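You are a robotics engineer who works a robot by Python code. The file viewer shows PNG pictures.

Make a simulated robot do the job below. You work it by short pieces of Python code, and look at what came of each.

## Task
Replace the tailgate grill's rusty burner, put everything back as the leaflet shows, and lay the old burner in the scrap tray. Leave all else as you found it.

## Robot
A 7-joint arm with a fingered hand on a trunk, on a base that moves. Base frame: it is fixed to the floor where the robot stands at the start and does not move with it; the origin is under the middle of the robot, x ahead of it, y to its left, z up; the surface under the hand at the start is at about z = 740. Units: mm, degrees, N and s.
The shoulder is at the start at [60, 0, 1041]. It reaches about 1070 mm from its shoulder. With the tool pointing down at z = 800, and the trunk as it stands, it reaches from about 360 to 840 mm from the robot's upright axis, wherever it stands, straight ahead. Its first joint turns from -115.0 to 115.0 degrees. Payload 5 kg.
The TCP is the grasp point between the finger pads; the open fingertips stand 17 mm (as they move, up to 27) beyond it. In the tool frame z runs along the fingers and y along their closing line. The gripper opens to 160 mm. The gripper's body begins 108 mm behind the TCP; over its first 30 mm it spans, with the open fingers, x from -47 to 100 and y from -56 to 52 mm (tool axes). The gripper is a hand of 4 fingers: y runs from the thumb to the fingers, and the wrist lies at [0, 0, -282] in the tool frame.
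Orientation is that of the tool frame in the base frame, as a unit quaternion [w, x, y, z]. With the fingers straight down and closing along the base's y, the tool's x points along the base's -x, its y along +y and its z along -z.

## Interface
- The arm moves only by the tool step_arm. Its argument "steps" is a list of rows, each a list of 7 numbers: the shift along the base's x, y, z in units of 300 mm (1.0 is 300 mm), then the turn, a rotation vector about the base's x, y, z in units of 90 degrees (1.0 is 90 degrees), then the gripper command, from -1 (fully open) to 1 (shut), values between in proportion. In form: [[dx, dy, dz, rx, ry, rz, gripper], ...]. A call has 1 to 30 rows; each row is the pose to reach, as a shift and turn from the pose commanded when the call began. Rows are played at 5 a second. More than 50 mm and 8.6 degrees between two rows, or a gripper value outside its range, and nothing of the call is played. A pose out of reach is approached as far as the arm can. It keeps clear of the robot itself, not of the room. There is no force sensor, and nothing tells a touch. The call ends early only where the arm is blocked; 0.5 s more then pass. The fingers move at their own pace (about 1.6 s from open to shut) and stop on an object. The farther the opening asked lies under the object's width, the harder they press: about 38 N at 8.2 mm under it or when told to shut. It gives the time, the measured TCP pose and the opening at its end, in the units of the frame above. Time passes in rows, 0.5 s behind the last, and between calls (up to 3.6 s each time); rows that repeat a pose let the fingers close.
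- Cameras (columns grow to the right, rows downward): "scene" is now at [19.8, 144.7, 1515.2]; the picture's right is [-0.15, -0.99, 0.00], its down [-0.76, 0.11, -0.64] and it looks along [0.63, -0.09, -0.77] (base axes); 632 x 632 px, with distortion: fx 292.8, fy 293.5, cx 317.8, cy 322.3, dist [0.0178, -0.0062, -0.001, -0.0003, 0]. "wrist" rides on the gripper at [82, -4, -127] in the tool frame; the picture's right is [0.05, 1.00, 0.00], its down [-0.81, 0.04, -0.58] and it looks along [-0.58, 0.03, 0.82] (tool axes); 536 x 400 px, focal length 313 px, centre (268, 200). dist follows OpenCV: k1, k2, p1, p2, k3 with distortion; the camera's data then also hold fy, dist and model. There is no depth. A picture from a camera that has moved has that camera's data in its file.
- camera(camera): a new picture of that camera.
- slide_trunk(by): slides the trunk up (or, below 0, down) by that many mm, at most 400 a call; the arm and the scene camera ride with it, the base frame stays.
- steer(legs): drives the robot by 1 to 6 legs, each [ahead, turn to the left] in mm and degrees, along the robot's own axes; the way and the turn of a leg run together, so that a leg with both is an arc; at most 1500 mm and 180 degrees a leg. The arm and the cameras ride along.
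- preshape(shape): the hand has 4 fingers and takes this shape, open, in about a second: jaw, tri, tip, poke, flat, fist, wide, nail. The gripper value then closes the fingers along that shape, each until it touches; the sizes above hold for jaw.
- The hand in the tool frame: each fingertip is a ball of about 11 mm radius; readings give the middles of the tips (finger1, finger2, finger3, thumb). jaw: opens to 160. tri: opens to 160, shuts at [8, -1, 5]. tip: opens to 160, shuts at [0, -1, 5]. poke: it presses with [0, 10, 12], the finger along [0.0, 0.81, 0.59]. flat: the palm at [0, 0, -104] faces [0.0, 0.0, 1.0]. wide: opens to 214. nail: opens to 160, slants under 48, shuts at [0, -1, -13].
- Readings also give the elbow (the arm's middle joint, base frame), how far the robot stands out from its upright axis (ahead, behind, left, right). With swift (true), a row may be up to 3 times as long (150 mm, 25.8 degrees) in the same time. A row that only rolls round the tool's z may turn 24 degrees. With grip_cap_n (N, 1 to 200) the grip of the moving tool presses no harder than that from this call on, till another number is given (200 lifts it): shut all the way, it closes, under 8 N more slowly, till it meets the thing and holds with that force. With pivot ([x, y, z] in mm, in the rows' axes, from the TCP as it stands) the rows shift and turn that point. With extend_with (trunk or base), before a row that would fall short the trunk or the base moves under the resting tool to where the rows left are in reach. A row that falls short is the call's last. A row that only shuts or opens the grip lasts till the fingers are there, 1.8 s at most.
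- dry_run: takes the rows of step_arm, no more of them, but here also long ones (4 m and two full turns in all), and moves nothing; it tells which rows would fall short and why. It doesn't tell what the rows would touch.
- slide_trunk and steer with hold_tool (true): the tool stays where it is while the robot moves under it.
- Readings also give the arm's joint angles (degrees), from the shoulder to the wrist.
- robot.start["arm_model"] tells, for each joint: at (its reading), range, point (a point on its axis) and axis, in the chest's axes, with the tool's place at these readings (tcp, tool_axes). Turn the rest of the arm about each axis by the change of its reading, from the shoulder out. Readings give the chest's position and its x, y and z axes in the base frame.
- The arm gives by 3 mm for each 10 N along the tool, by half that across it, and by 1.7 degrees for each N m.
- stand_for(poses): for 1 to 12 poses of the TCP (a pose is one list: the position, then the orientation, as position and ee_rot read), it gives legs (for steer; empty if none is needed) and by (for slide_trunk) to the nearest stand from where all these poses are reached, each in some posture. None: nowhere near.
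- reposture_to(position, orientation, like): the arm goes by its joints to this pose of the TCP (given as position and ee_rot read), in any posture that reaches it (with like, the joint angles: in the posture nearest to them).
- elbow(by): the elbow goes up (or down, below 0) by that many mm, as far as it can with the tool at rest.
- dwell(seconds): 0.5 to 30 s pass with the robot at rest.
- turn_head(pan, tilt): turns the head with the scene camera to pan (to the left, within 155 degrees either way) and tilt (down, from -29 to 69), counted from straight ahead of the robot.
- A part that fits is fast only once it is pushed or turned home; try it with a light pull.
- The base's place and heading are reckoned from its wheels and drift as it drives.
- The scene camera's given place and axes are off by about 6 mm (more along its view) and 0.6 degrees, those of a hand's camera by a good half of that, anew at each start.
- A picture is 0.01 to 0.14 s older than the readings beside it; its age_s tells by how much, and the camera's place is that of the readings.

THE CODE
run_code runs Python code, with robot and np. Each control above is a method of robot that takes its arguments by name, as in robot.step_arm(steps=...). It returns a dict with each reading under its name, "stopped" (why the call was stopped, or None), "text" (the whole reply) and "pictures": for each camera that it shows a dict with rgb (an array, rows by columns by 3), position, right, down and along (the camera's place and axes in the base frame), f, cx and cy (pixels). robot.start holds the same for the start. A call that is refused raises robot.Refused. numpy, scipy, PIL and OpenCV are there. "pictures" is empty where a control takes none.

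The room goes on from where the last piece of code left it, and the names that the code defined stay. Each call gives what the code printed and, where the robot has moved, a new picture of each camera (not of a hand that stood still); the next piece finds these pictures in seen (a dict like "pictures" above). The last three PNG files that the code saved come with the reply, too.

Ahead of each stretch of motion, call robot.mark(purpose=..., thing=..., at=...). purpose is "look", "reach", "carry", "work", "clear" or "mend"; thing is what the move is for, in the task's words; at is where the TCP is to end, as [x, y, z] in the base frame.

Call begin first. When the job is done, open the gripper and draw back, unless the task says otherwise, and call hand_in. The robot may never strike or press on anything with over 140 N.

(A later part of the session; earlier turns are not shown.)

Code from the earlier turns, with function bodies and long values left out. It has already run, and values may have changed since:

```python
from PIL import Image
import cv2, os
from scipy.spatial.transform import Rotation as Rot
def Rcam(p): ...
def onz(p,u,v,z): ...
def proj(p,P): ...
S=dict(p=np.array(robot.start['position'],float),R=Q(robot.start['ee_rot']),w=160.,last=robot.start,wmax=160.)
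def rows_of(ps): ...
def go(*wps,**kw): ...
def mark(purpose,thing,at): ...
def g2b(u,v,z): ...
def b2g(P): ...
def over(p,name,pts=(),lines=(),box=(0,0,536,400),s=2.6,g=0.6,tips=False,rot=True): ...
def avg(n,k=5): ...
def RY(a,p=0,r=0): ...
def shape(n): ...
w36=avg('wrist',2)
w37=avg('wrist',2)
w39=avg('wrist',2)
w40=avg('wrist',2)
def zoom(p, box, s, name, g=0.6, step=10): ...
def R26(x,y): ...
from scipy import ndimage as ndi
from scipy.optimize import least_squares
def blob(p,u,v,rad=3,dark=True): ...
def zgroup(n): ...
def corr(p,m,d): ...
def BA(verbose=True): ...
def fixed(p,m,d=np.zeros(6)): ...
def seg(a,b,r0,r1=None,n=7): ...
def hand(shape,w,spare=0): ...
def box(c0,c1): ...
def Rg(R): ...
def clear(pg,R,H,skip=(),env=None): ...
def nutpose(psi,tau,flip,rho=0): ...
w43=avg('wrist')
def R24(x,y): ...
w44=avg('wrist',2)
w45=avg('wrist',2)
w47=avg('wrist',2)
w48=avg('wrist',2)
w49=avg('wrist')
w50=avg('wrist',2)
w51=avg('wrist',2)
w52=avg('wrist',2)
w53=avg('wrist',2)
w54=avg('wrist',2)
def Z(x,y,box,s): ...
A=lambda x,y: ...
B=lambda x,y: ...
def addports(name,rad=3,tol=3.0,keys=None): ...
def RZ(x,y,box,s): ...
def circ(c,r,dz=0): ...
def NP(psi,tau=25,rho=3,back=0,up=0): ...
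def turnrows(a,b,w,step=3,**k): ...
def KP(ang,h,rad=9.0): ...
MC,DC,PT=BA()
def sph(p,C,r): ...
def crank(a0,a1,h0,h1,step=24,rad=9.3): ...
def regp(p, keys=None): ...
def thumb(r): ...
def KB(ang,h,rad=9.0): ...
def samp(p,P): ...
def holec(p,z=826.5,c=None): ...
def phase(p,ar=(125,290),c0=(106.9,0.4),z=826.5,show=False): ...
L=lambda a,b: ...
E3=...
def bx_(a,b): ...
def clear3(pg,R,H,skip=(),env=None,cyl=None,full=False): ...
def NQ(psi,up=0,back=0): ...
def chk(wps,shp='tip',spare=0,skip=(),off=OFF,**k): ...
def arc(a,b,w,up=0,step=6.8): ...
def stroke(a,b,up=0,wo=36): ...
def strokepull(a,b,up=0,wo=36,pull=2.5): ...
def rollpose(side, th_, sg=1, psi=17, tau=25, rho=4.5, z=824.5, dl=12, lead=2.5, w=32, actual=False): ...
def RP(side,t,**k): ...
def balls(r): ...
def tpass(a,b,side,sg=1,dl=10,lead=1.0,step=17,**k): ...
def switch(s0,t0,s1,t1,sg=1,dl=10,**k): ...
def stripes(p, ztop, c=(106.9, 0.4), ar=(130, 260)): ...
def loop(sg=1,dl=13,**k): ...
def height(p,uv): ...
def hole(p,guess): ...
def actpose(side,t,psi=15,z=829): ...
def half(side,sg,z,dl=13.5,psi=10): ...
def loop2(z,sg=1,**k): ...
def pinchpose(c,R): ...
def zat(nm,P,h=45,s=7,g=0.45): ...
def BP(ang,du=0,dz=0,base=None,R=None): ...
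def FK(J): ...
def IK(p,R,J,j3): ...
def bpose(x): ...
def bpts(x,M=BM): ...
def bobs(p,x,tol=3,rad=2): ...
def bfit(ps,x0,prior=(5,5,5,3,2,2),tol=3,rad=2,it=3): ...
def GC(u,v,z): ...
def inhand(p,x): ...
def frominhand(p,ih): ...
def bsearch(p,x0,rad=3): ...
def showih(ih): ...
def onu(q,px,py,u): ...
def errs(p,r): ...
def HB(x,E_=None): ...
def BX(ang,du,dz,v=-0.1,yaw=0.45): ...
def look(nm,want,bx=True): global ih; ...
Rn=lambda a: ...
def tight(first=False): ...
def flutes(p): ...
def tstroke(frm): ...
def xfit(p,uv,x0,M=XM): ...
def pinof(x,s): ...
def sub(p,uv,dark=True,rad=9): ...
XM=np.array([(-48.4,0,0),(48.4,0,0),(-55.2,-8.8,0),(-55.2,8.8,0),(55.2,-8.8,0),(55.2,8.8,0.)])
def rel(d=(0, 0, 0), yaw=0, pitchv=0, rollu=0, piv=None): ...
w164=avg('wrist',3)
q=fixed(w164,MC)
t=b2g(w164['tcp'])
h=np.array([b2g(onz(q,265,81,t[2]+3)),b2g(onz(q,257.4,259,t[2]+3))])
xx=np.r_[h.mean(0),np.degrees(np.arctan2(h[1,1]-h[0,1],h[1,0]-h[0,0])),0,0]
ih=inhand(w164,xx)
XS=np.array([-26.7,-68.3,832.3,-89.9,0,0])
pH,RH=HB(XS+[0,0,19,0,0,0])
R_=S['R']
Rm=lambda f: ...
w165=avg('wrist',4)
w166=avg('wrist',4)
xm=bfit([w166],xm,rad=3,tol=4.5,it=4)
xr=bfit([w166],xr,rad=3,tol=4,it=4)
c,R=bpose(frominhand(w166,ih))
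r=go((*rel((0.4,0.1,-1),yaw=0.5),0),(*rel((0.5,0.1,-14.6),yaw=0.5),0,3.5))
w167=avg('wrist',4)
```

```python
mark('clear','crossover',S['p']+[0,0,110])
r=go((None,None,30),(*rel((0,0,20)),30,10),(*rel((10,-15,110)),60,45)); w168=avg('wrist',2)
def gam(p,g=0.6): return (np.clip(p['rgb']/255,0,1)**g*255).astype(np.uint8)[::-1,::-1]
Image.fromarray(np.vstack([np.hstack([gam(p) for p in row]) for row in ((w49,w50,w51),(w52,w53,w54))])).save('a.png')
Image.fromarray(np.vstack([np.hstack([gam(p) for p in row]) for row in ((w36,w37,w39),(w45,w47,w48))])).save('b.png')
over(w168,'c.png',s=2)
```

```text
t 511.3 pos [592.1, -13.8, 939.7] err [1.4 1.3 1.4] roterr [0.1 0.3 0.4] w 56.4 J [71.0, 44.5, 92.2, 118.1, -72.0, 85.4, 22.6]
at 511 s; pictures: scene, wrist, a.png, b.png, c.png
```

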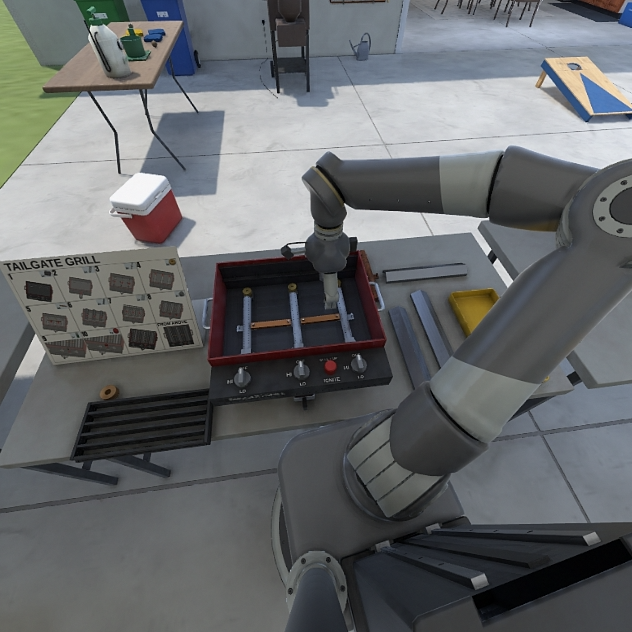

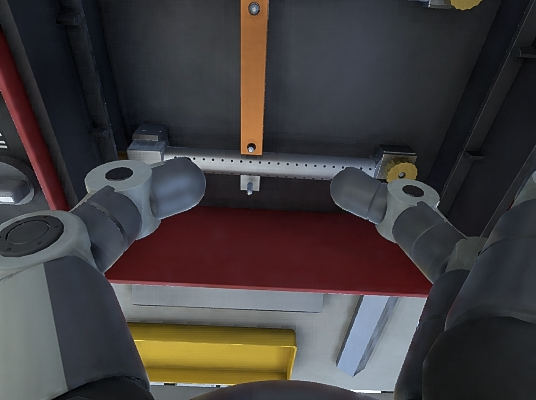

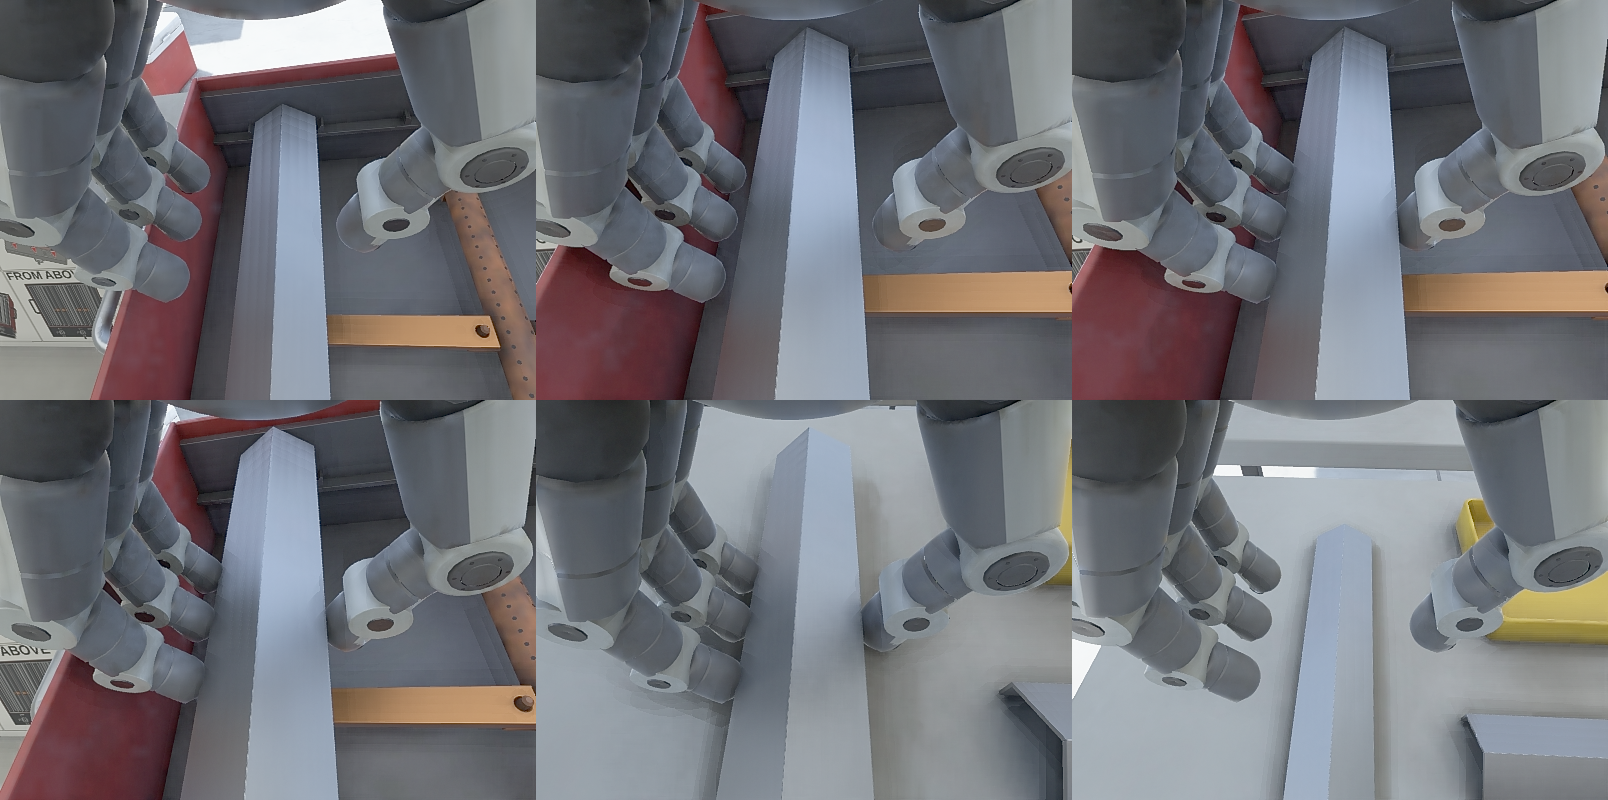

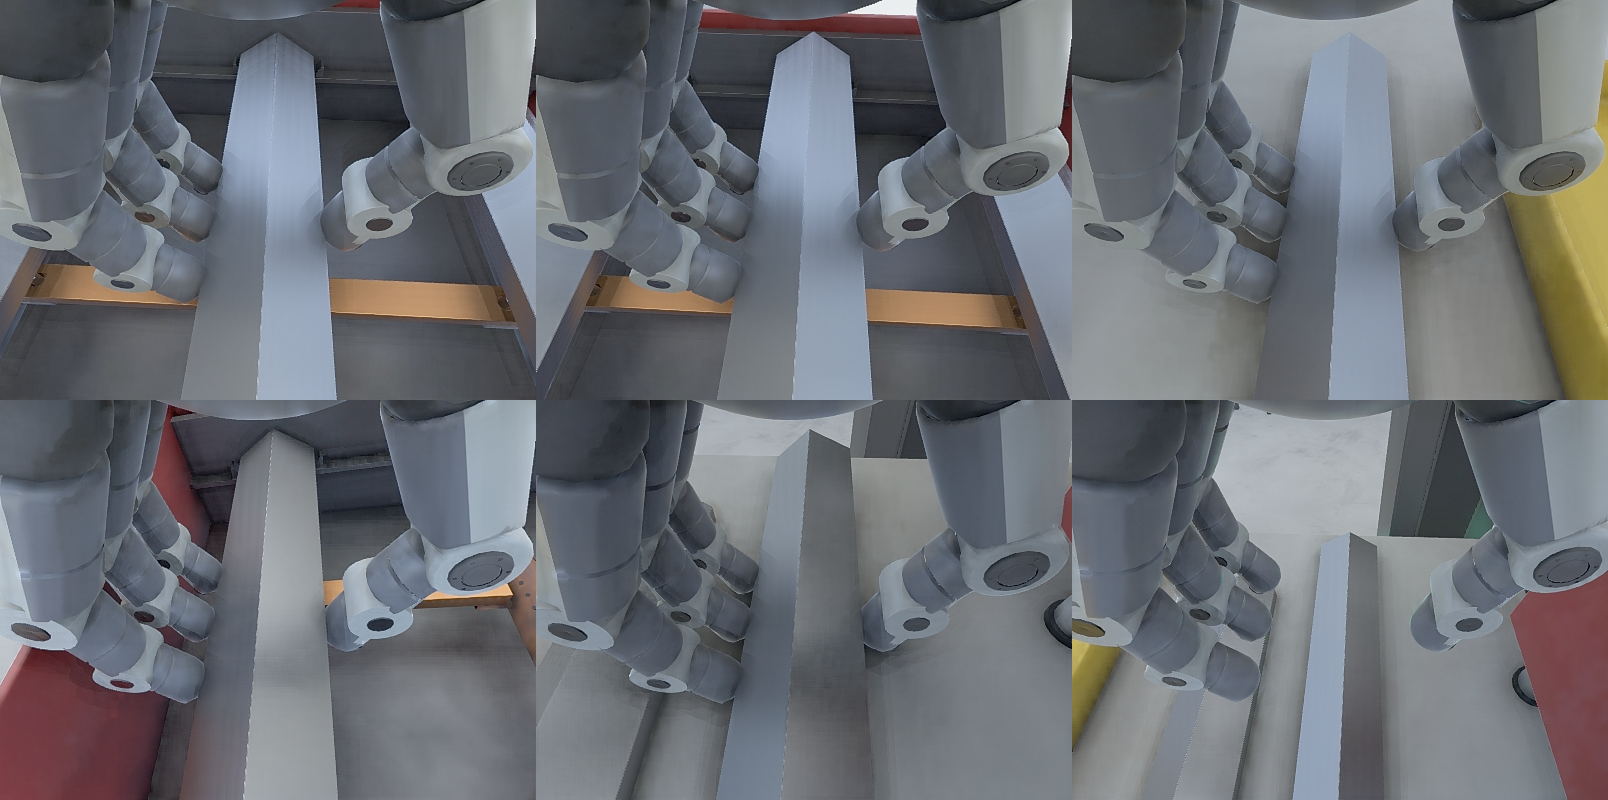

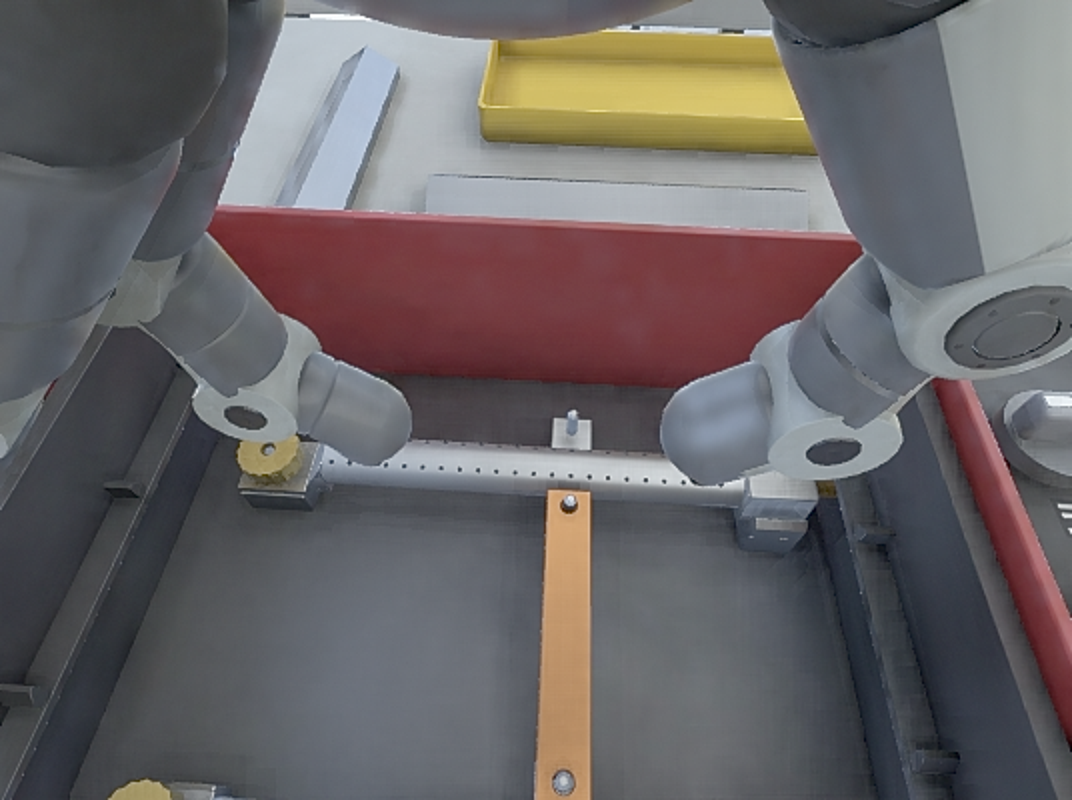

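```python
def handmask(p):
    m=np.zeros((400,536),np.uint8); q=fixed(p,MC); tips=p['tips']; w=float(p['w'])
    shp=S['last'].get('shape','jaw') if p.get('shape') is None else p['shape']
    H=hand('nail' if tips[1][2]<-4 else ('jaw' if tips[0][1]<90 else 'tip'),min(max(w,0),160),0.5)
    for k,s in H.items():
        if k=='cam': continue
        P=p['tcp']+p['R'].apply(s[:,:3]); c=(P-q['position'])@Rcam(q)
        for uv,zc,r_ in zip(proj(q,P),c[:,2],s[:,3]):
            if zc>25 and np.abs(uv).max()<3000: cv2.circle(m,(int(uv[0]),int(uv[1])),int(313*(r_+2.5)/zc),1,-1)
    m[376:]=1; return m
def efit(p,x0,L,prior,rng=(6,3,2),name=None,verbose=True,minc=3):
    q=fixed(p,MC); g=ndi.gaussian_filter((np.clip(p['rgb'],0,255)/255)**0.6*255,(0.6,0.6,0)).astype(np.float32); m=handmask(p); x=np.array(x0,float)
    M=[];D=[]
    for a,b in L:
        a=np.array(a,float);b=np.array(b,float); n=max(6,int(np.linalg.norm(b-a)/5))
        for t in (np.arange(n)+0.7)/(n+0.4): M.append(a+(b-a)*t); D.append((b-a)/np.linalg.norm(b-a))
    M=np.array(M);D=np.array(D)
    for R_ in rng:
        P=bpts(x,M); ok=((P-q['position'])@q['along'])>30
        uv=proj(q,P); t=proj(q,bpts(x,M+D))-uv; t/=np.linalg.norm(t,axis=1)[:,None]; nn=np.c_[-t[:,1],t[:,0]]
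        ok&=(uv[:,0]>8)&(uv[:,0]<528)&(uv[:,1]>6)&(uv[:,1]<394); idx=np.where(ok)[0]; idx=idx[m[uv[idx,1].astype(int),uv[idx,0].astype(int)]==0]
        ss=np.arange(-R_-1,R_+1.01,0.25); pts=(uv[idx,None]+nn[idx,None]*ss[None,:,None]).astype(np.float32)
        pr=cv2.remap(g,pts[...,0],pts[...,1],cv2.INTER_LINEAR); d=np.linalg.norm(pr[:,4:]-pr[:,:-4],axis=2); s2=ss[2:-2]; dw=d*np.exp(-0.5*(s2/(R_*0.9))**2)
        j=dw.argmax(1); good=(d[np.arange(len(j)),j]>minc)&(j>0)&(j<len(s2)-1); tg=uv[idx]+nn[idx]*s2[j][:,None]; idx=idx[good]; tg=tg[good]
        f=lambda y: np.r_[((proj(q,bpts(y,M[idx]))-tg)*nn[idx]).sum(1)/0.5,(y-np.array(x0))/prior]
        s=least_squares(f,x,loss='soft_l1'); x=s.x
    if verbose: print('n',len(idx),'x',x.round(2),'sd',np.sqrt(np.diag(np.linalg.pinv(s.jac.T@s.jac))).round(2),'med res',np.median(np.abs(s.fun[:-6])).round(2))
    if name:
        ls=[]
        for a,b in L:
            P=bpts(x,np.linspace(a,b,30)); P=P[((P-q['position'])@q['along'])>40]
            if len(P)>1: ls.append(P)
        over(q,name,lines=ls,s=2.2)
    return x
TL=[((-147,0,29),(147,0,29)),((-147,28,12.5),(147,28,12.5)),((-147,-28,12.5),(147,-28,12.5)),((147,0,29),(147,28,12.5)),((147,0,29),(147,-28,12.5))]
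PRI=np.array([4,4,0.5,2,0.2,0.5])
tl=efit(w50,[0,139.5,843,0,0,0],TL,PRI,name='a.png'); efit(w49,[0,139.5,843,0,0,0],TL,PRI)
efit(w36,[0,0,843,0,0,0],TL,PRI)
efit(w44,[0,-140,843,180,0,0],TL,PRI,name='b.png'); efit(w43,[0,-140,843,180,0,0],TL,PRI)
tp=efit(w54,[184,-479,739,-90,0,0],TL,PRI,name='c.png'); efit(w48,[-113,-331,739,180,0,0],TL,PRI); efit(w40,[-60,-426.5,739,0,0,0],TL,PRI);
```

```text
n 143 x [  1.6 139.8 841.2   0.3   0.   -1.8] sd [0.7 0.1 0.1 0.  0.1 0.1] med res 0.47
n 140 x [  3.5 138.9 841.9   0.2  -0.1  -1.6] sd [0.7 0.1 0.3 0.  0.2 0.2] med res 0.45
n 125 x [  4.    1.6 842.1   0.6   0.1  -1.4] sd [0.7 0.1 0.2 0.  0.1 0.2] med res 0.45
n 143 x [   2.7 -139.9  840.8  180.3   -0.    -1.6] sd [0.7 0.1 0.1 0.  0.1 0.1] med res 0.49
n 141 x [   2.5 -138.9  842.   180.3   -0.1   -1.8] sd [0.6 0.1 0.3 0.  0.2 0.2] med res 0.44
n 138 x [ 183.5 -481.4  738.1  -89.8   -0.    -0.3] sd [0.1 0.7 0.4 0.  0.2 0.2] med res 0.5
n 140 x [-116.2 -330.9  735.7  180.2    0.1    0.3] sd [0.7 0.1 0.4 0.  0.2 0.2] med res 0.46
n 137 x [ -55.9 -427.4  737.5    0.6    0.    -0.4] sd [0.6 0.1 0.4 0.  0.2 0.2] med res 0.45
at 511 s; pictures: a.png, b.png, c.png
```

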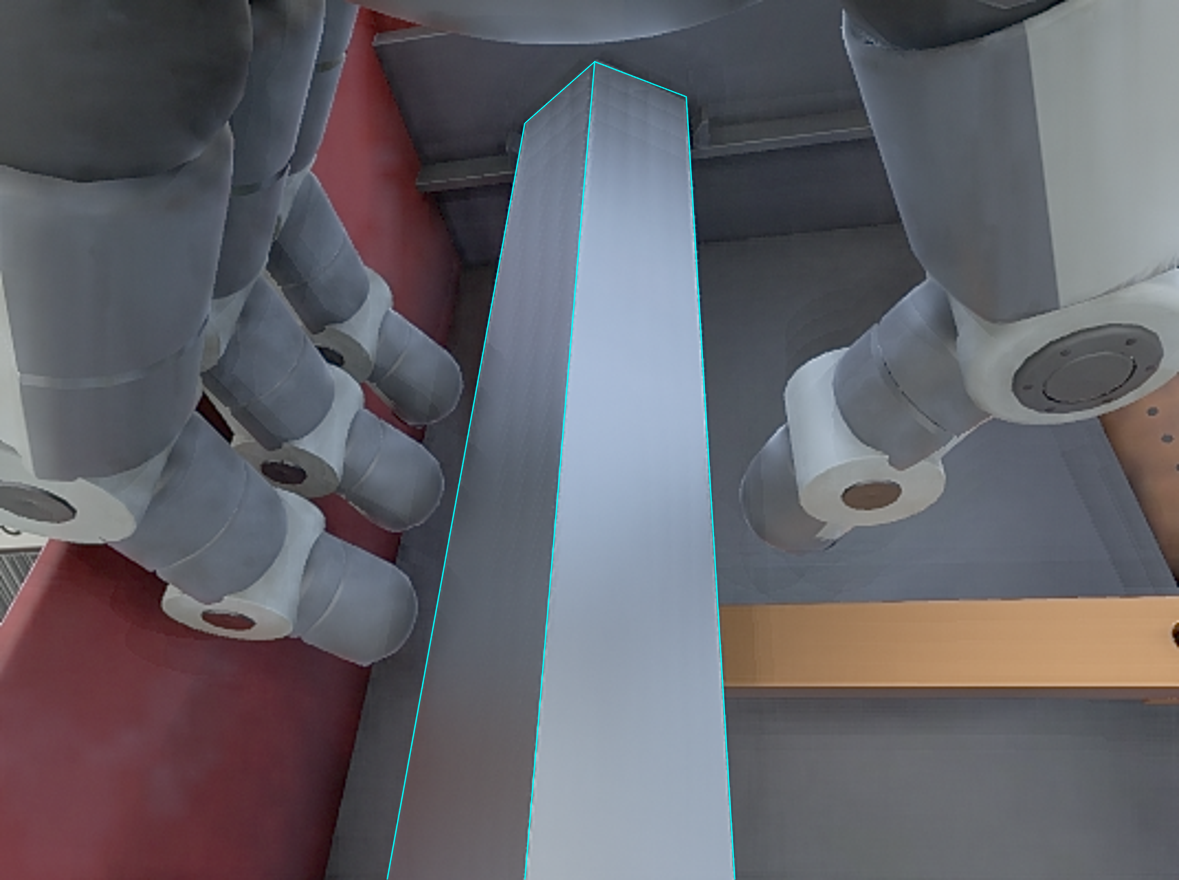

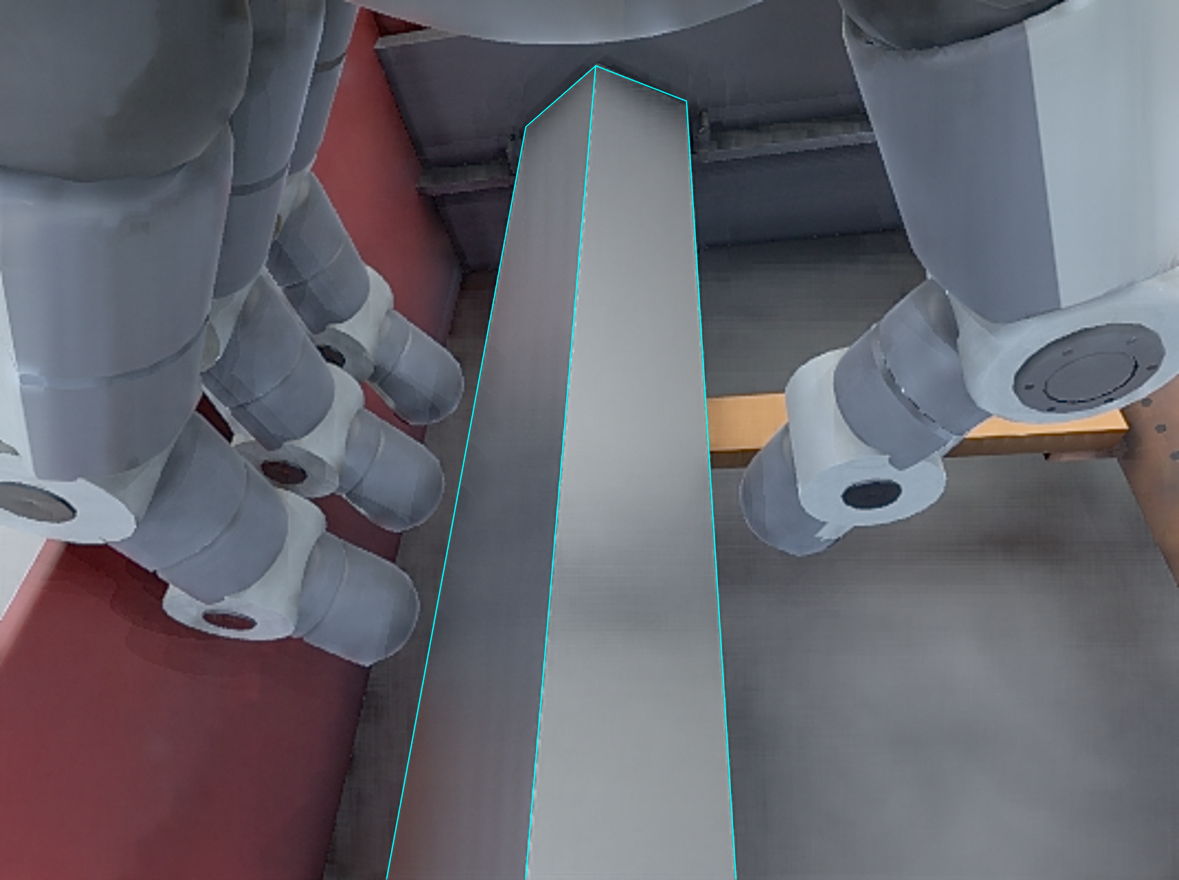

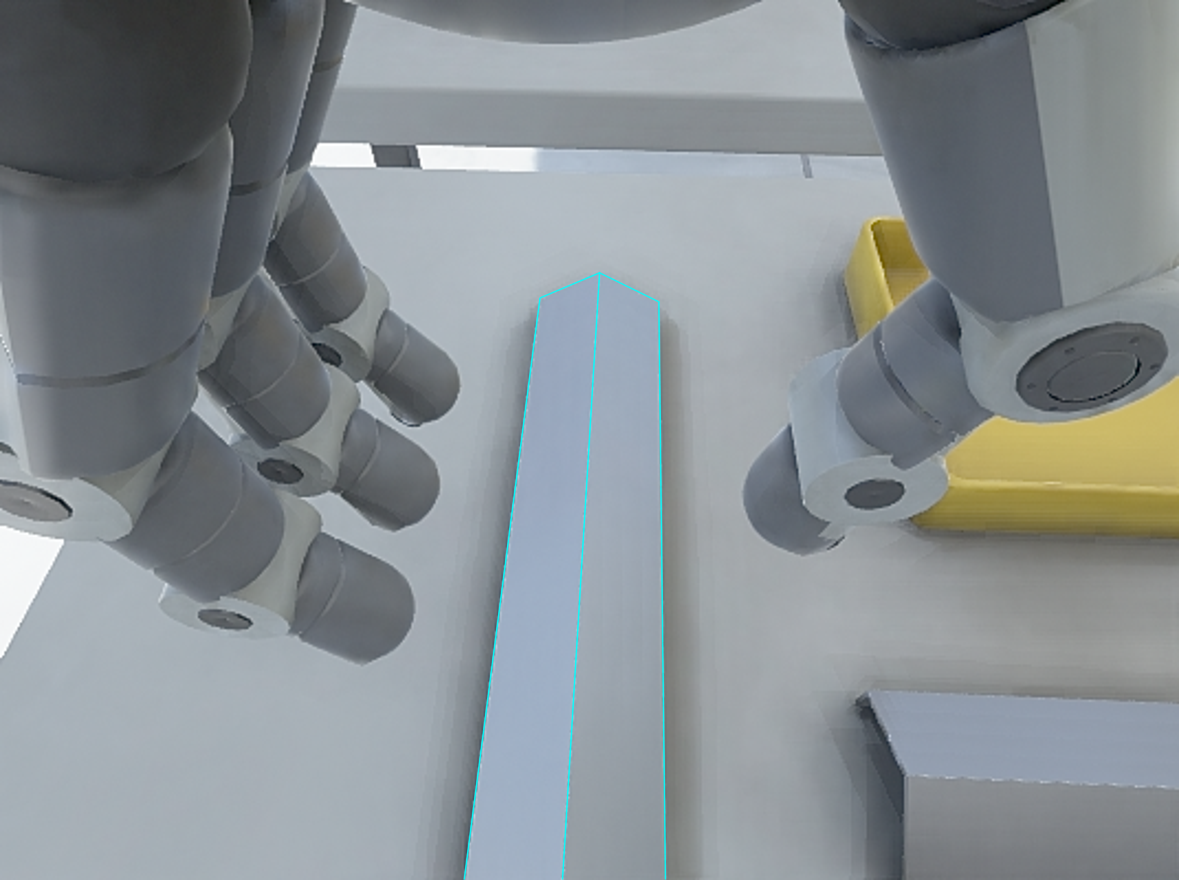

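```python
print(TL, PRI)
s=avg('scene',5)
from PIL import Image
im=np.clip((np.clip(s['rgb'],0,255)/255)**0.7*255,0,255).astype(np.uint8)
Image.fromarray(im).resize((1264,1264),Image.LANCZOS).save('sc.png')
```

```text
[((-147, 0, 29), (147, 0, 29)), ((-147, 28, 12.5), (147, 28, 12.5)), ((-147, -28, 12.5), (147, -28, 12.5)), ((147, 0, 29), (147, 28, 12.5)), ((147, 0, 29), (147, -28, 12.5))] [4.  4.  0.5 2.  0.2 0.5]
at 511 s; pictures: sc.png
```

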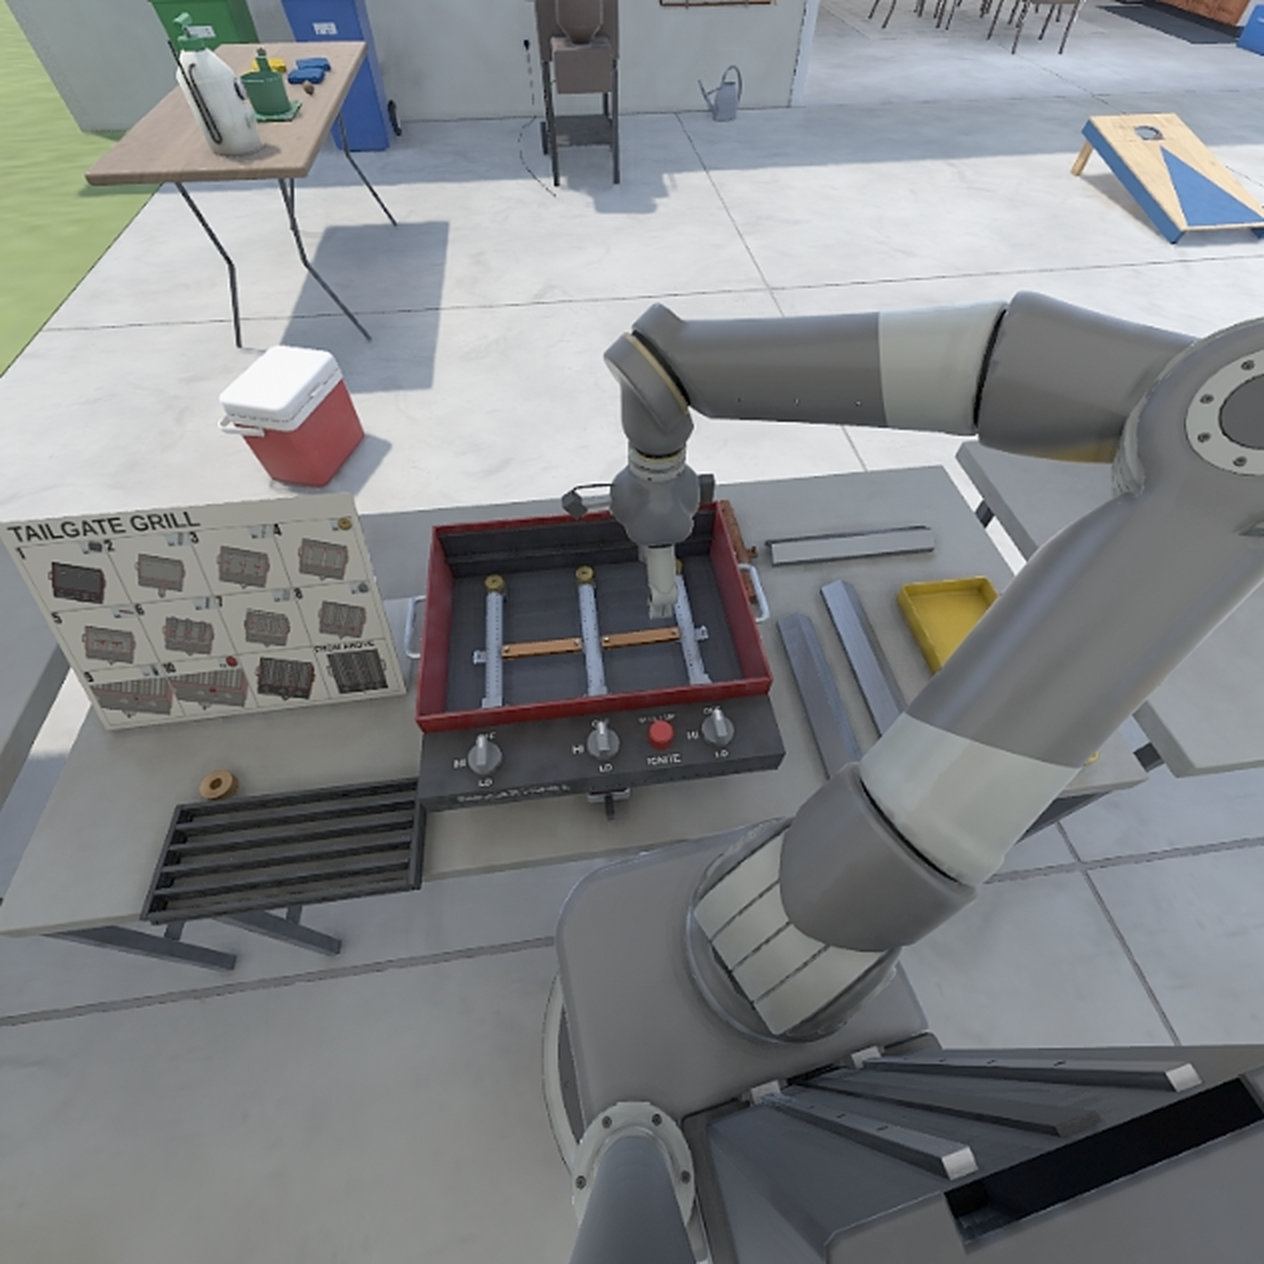

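```python
R=RY(-90)
wp=[(g2b(110,-330,945),R,90,45),(g2b(170,-450,890),R,72,45),(GC(183.5,-481.4,810),R,70,40)]
t=robot.dry_run(steps=rows_of([(w[0],w[1],70) for w in wp]))['text']; print(t)
if 'every row is in reach' in t:
    mark('reach','left heat tent',g2b(183.5,-481.4,758.5))
    shape('jaw')
    r=go(*wp,grip_cap_n=20)
    p=avg('wrist',4); e=errs(p,r); print(r['fingertips'])
    x=efit(p,[183.5,-481.4,738,-90,0,0],TL,PRI,name='a.png'); W_lt0=p
```

```text
every row is in reach
fingertips at the last pose, as now bent (base frame): [[864.0, -420.0, 824.0], [777.0, -439.0, 812.0], [857.0, -479.0, 824.0], [695.0, -428.0, 814.0]]
t 512.2 pos [591.9, -13.6, 939.4] err [1.2 1.5 1.1] roterr [0.1 0.3 0.4] w 158.6 J [70.8, 44.5, 92.1, 118.0, -72.0, 85.5, 22.7]  
t 515.6 pos [736.0, -433.9, 810.3] err [0.8 1.7 0.9] roterr [0.  0.6 0.4] w 69.7 J [61.4, 70.5, 60.3, 56.7, -85.2, 94.0, -34.6]  
err G [0.2 2.2 0.6] [0.6 1.8 0.9] rot [0.  0.5 0.6] [0.  0.7 0.4]
[[30.4, 45.0, 6.2], [-0.2, 44.7, 6.6], [-29.6, 46.4, 6.7], [0.5, -47.5, 3.8]]
n 132 x [ 183.6 -480.   737.   -89.8    0.    -0.4] sd [0.1 0.6 0.3 0.  0.2 0.2] med res 0.48
at 516 s; pictures: scene, wrist, a.png
```

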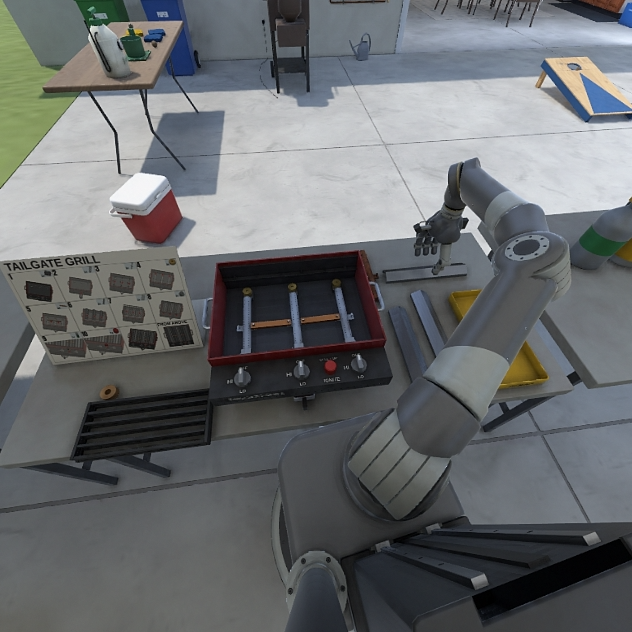

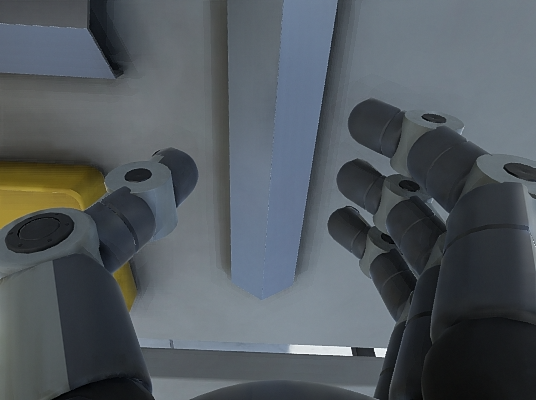

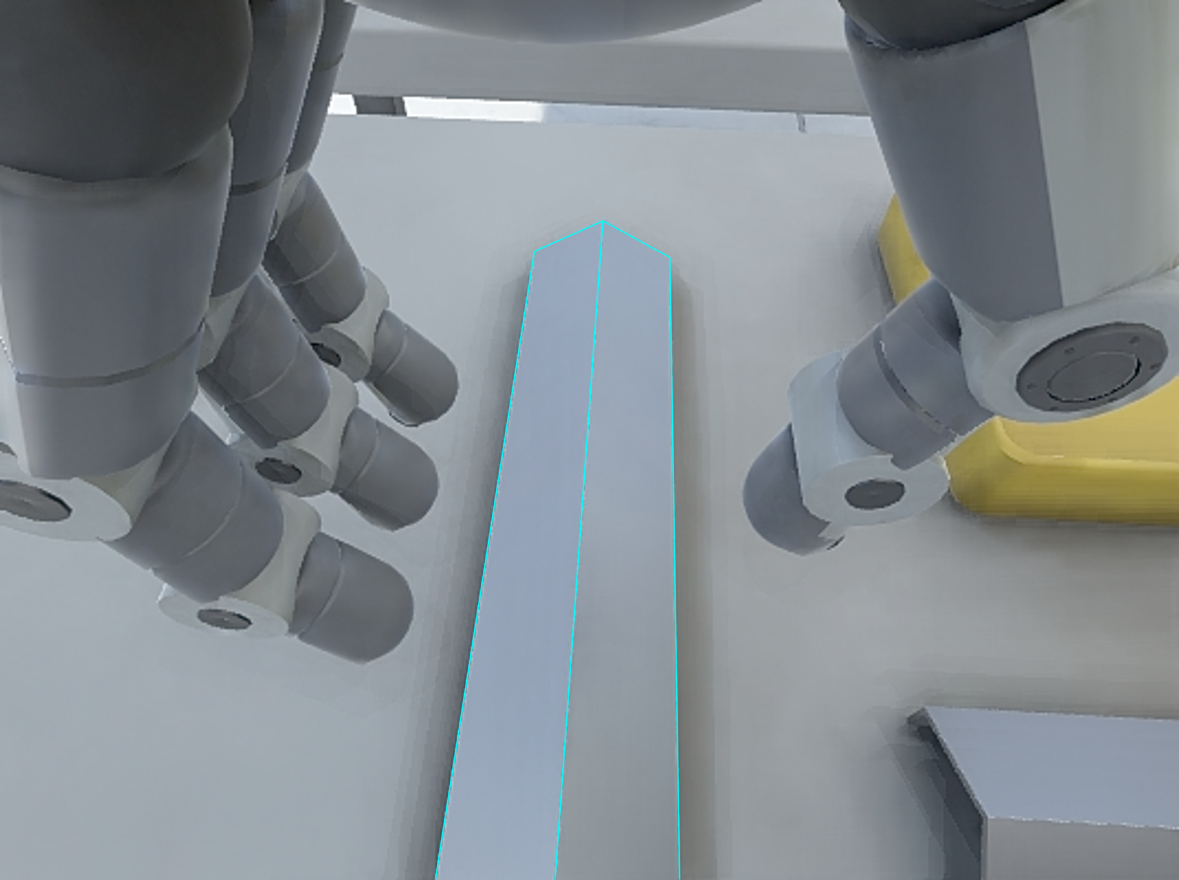

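```python
E=np.array([0.4,2.0,0.7]); RE=np.array([0,0.6,0.5])
R=Rot.from_rotvec(np.radians(-RE))*RY(-89.8)
r=go((GC(184.6,-480.3,772),R,70,25),(GC(184.6,-480.3,762),R,68,10),(GC(184.6,-480.3,758),R,66,4),(None,None,40),(None,None,40),grip_cap_n=20)
print(r['fingertips'])
p=avg('wrist',4); e=errs(p,r); print(b2g(p['tcp']))
x=efit(p,[183.6,-480,737.5,-89.8,0,0],TL,np.array([4,4,2,2,1,3.]),name='a.png'); W_lt1=p
```

```text
t 517.6 pos [739.6, -433.8, 758.2] err [1.8 1.4 0.9] roterr [-0.2  0.3  0.1] w 51.7 J [61.9, 74.9, 60.6, 57.8, -86.8, 88.8, -30.5]  
[[29.5, 36.4, 6.0], [0.3, 36.1, 6.0], [-30.0, 36.1, 6.1], [-0.7, -36.9, 4.1]]
err G [0.5 1.9 1. ] [1.6 1.6 0.9] rot [-0.2  0.4  0.3] [-0.2  0.3  0.1]
[ 184.7 -480.4  758.3]
n 123 x [ 184.2 -480.8  737.2  -90.    -0.1   -0.7] sd [0.1 0.8 0.2 0.  0.1 0.1] med res 0.48
at 518 s; pictures: scene, wrist, a.png
```

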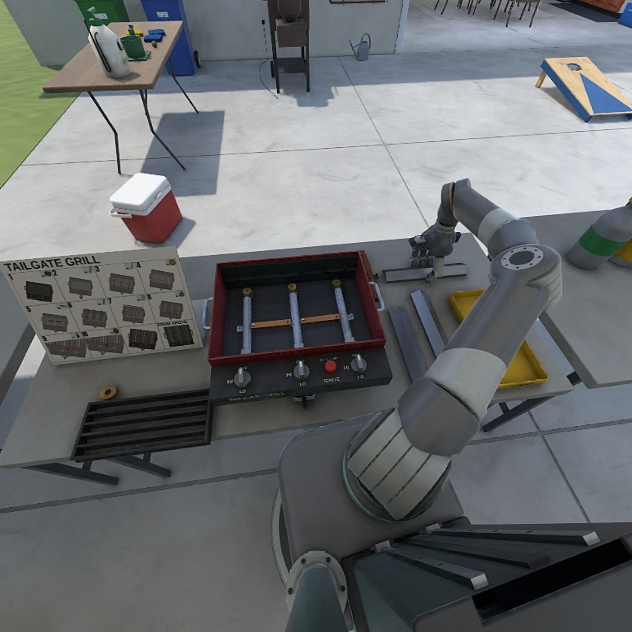

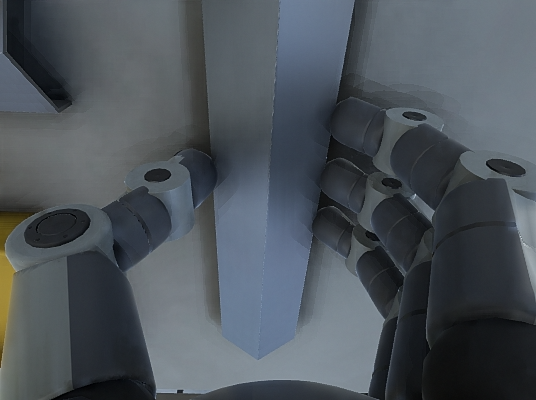

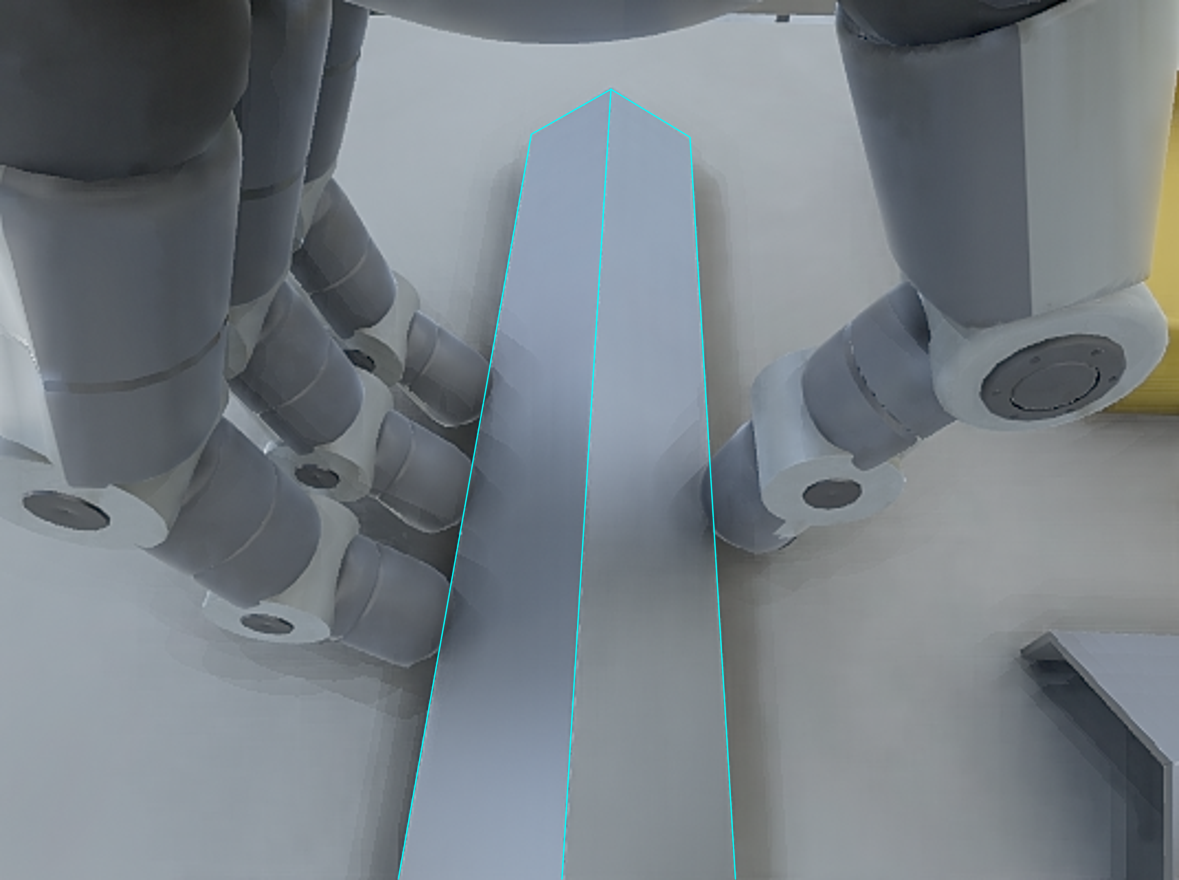

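```python
ih=inhand(W_lt1,x); showih(ih)
mark('carry','left heat tent',g2b(2,138,862))
r=go((*rel((0,0,3)),None,3),(*rel((0,0,10)),None,7),(*rel((0,0,40)),None,15))
print(r['fingertips'])
p=avg('wrist',4); e=errs(p,r); print(b2g(p['tcp']))
x=efit(p,frominhand(p,ih),TL,np.array([4,4,3,2,2,4.]),name='a.png'); W_lt2=p
ih=inhand(p,x); showih(ih)
```

```text
in hand [-0.3 -0.6 21.2] [-180.    -0.1  179.1]
t 518.9 pos [739.5, -432.5, 799.0] err [1.7 2.7 1.7] roterr [-0.1  0.4  0.3] w 50.5 J [62.0, 71.8, 61.7, 57.3, -86.6, 92.6, -32.7]  
[[29.7, 36.3, 6.2], [0.3, 36.1, 6.0], [-29.8, 36.0, 7.2], [-0.7, -36.9, 4.1]]
err G [1.4 0.7 0.2] [1.4 2.9 1.7] rot [-0.   0.4  0.4] [-0.1  0.4  0.3]
[ 185.6 -481.6  797.5]
n 120 x [ 184.7 -484.   776.   -89.9    0.8   -0.9] sd [0.1 0.8 0.2 0.  0.1 0.1] med res 0.47
in hand [-2.5 -0.9 21.5] [-180.    -0.8  178.9]
at 519 s; pictures: scene, wrist, a.png
```

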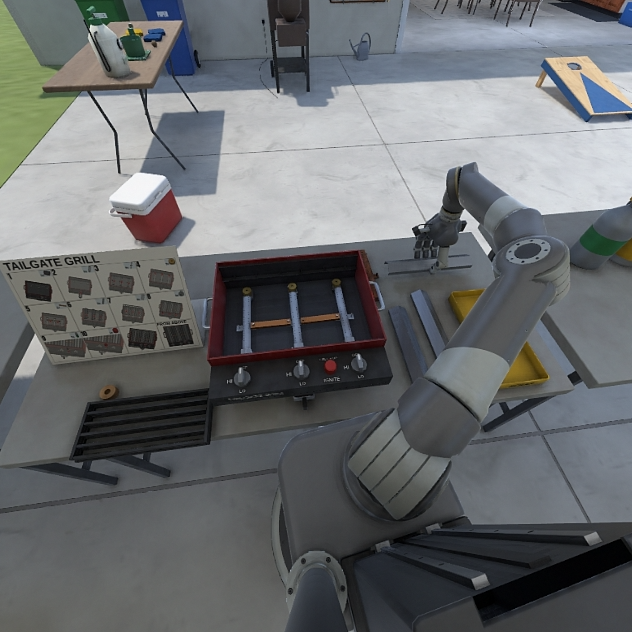

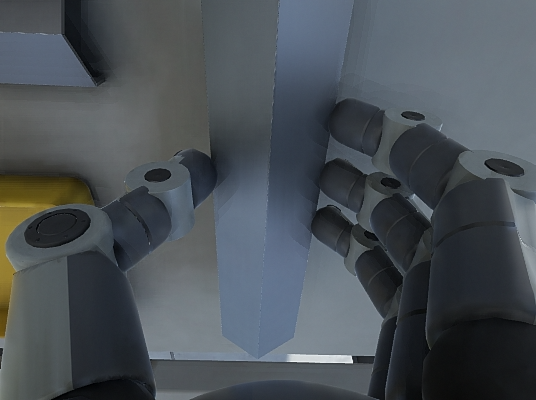

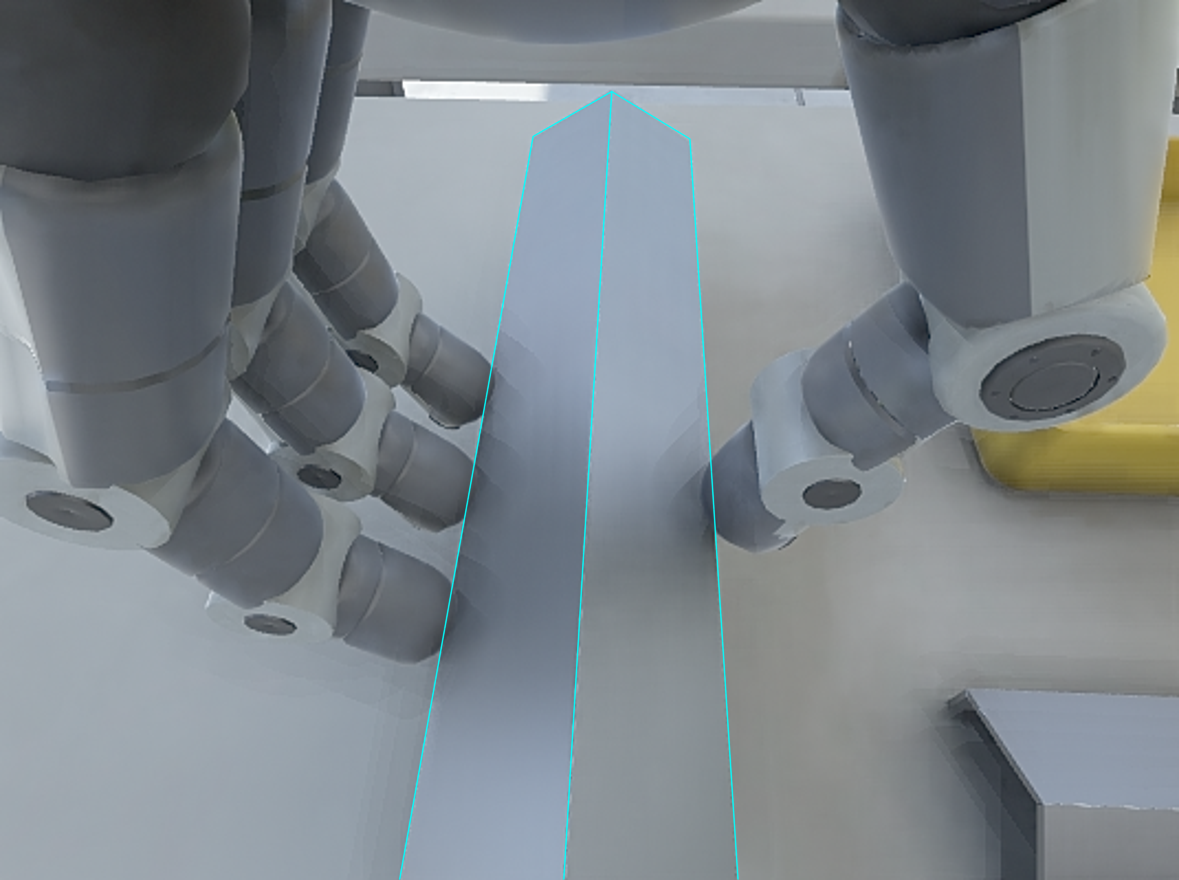

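```python
ih=(np.array([-0.8,-0.8,21.3]),ih[1]*Rot.from_euler('y',-0.4,degrees=True)); showih(ih)
E=np.array([1.5,1.5,0.5]); RE=np.array([0,0.3,0.3])
wp=[(g2b(178,-470,890),RY(-86),None,45),(g2b(150,-390,945),RY(-74),None,45),(g2b(60,-100,950),RY(-30,0,2),None,45),(GC(2,138,935),RY(0,0,5),None,40)]
t=robot.dry_run(steps=rows_of([(w[0],w[1],40) for w in wp]))['text']; print(t)
if 'every row is in reach' in t:
    r=go(*wp)
    p=avg('wrist',5); e=errs(p,r); print(r['fingertips'], b2g(p['tcp']))
    x=efit(p,frominhand(p,ih),TL,np.array([2,4,3,2,1,4.]),name='a.png'); W_lt3=p; showih(inhand(p,x))
print(E3.keys())
```

```text
in hand [-0.8 -0.8 21.3] [-180.    -0.4  178.9]
every row is in reach
fingertips at the last pose, as now bent (base frame): [[613.0, 244.0, 932.0], [642.0, 241.0, 932.0], [672.0, 237.0, 931.0], [633.0, 168.0, 928.0]]
t 523.3 pos [639.5, 203.7, 935.9] err [3.1 1.4 1.4] roterr [-0.3  0.2  0.4] w 50.3 J [36.3, 53.3, 86.9, 104.5, -79.1, 88.9, -45.8]  
err G [4.3 0.2 1.8] [2.9 1.8 1.4] rot [-0.4  0.1  0.6] [-0.3  0.2  0.4]
[[29.7, 36.3, 6.2], [0.3, 36.1, 6.0], [-29.8, 36.0, 7.2], [-0.7, -36.9, 4.1]] [  4.8 136.7 936.3]
n 124 x [  5.4 137.7 914.6   0.5   0.6   4.1] sd [0.7 0.1 0.2 0.  0.1 0.1] med res 0.47
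in hand [-0.6 -0.7 21.7] [-179.9   -0.5  179.6]
dict_keys(['back', 'front', 'left', 'right', 'floor', 'tl_b', 'tl_f', 'gl_b', 'gl_f', 'pegb-140-1', 'pegf-140-1', 'pegb-1401', 'pegf-1401', 'pegb0-1', 'pegf0-1', 'pegb01', 'pegf01', 'pegb139-1', 'pegf139-1', 'pegb1391', 'pegf1391', 'post-140', 'wedge-140', 'wedgeb-140', 'fbox-140', 'pin-140-1', 'pinn-140-1', 'pin-1401', 'pinn-1401', 'post0', 'wedge0', 'wedgeb0', 'fbox0', 'pin0-1', 'pinn0-1', 'pin01', 'pinn01', 'post140', 'wedge140', 'wedgeb140', 'fbox140', 'pin140-1', 'pinn140-1', 'pin1401', 'pinn1401'])
at 523 s; pictures: scene, wrist, a.png
```

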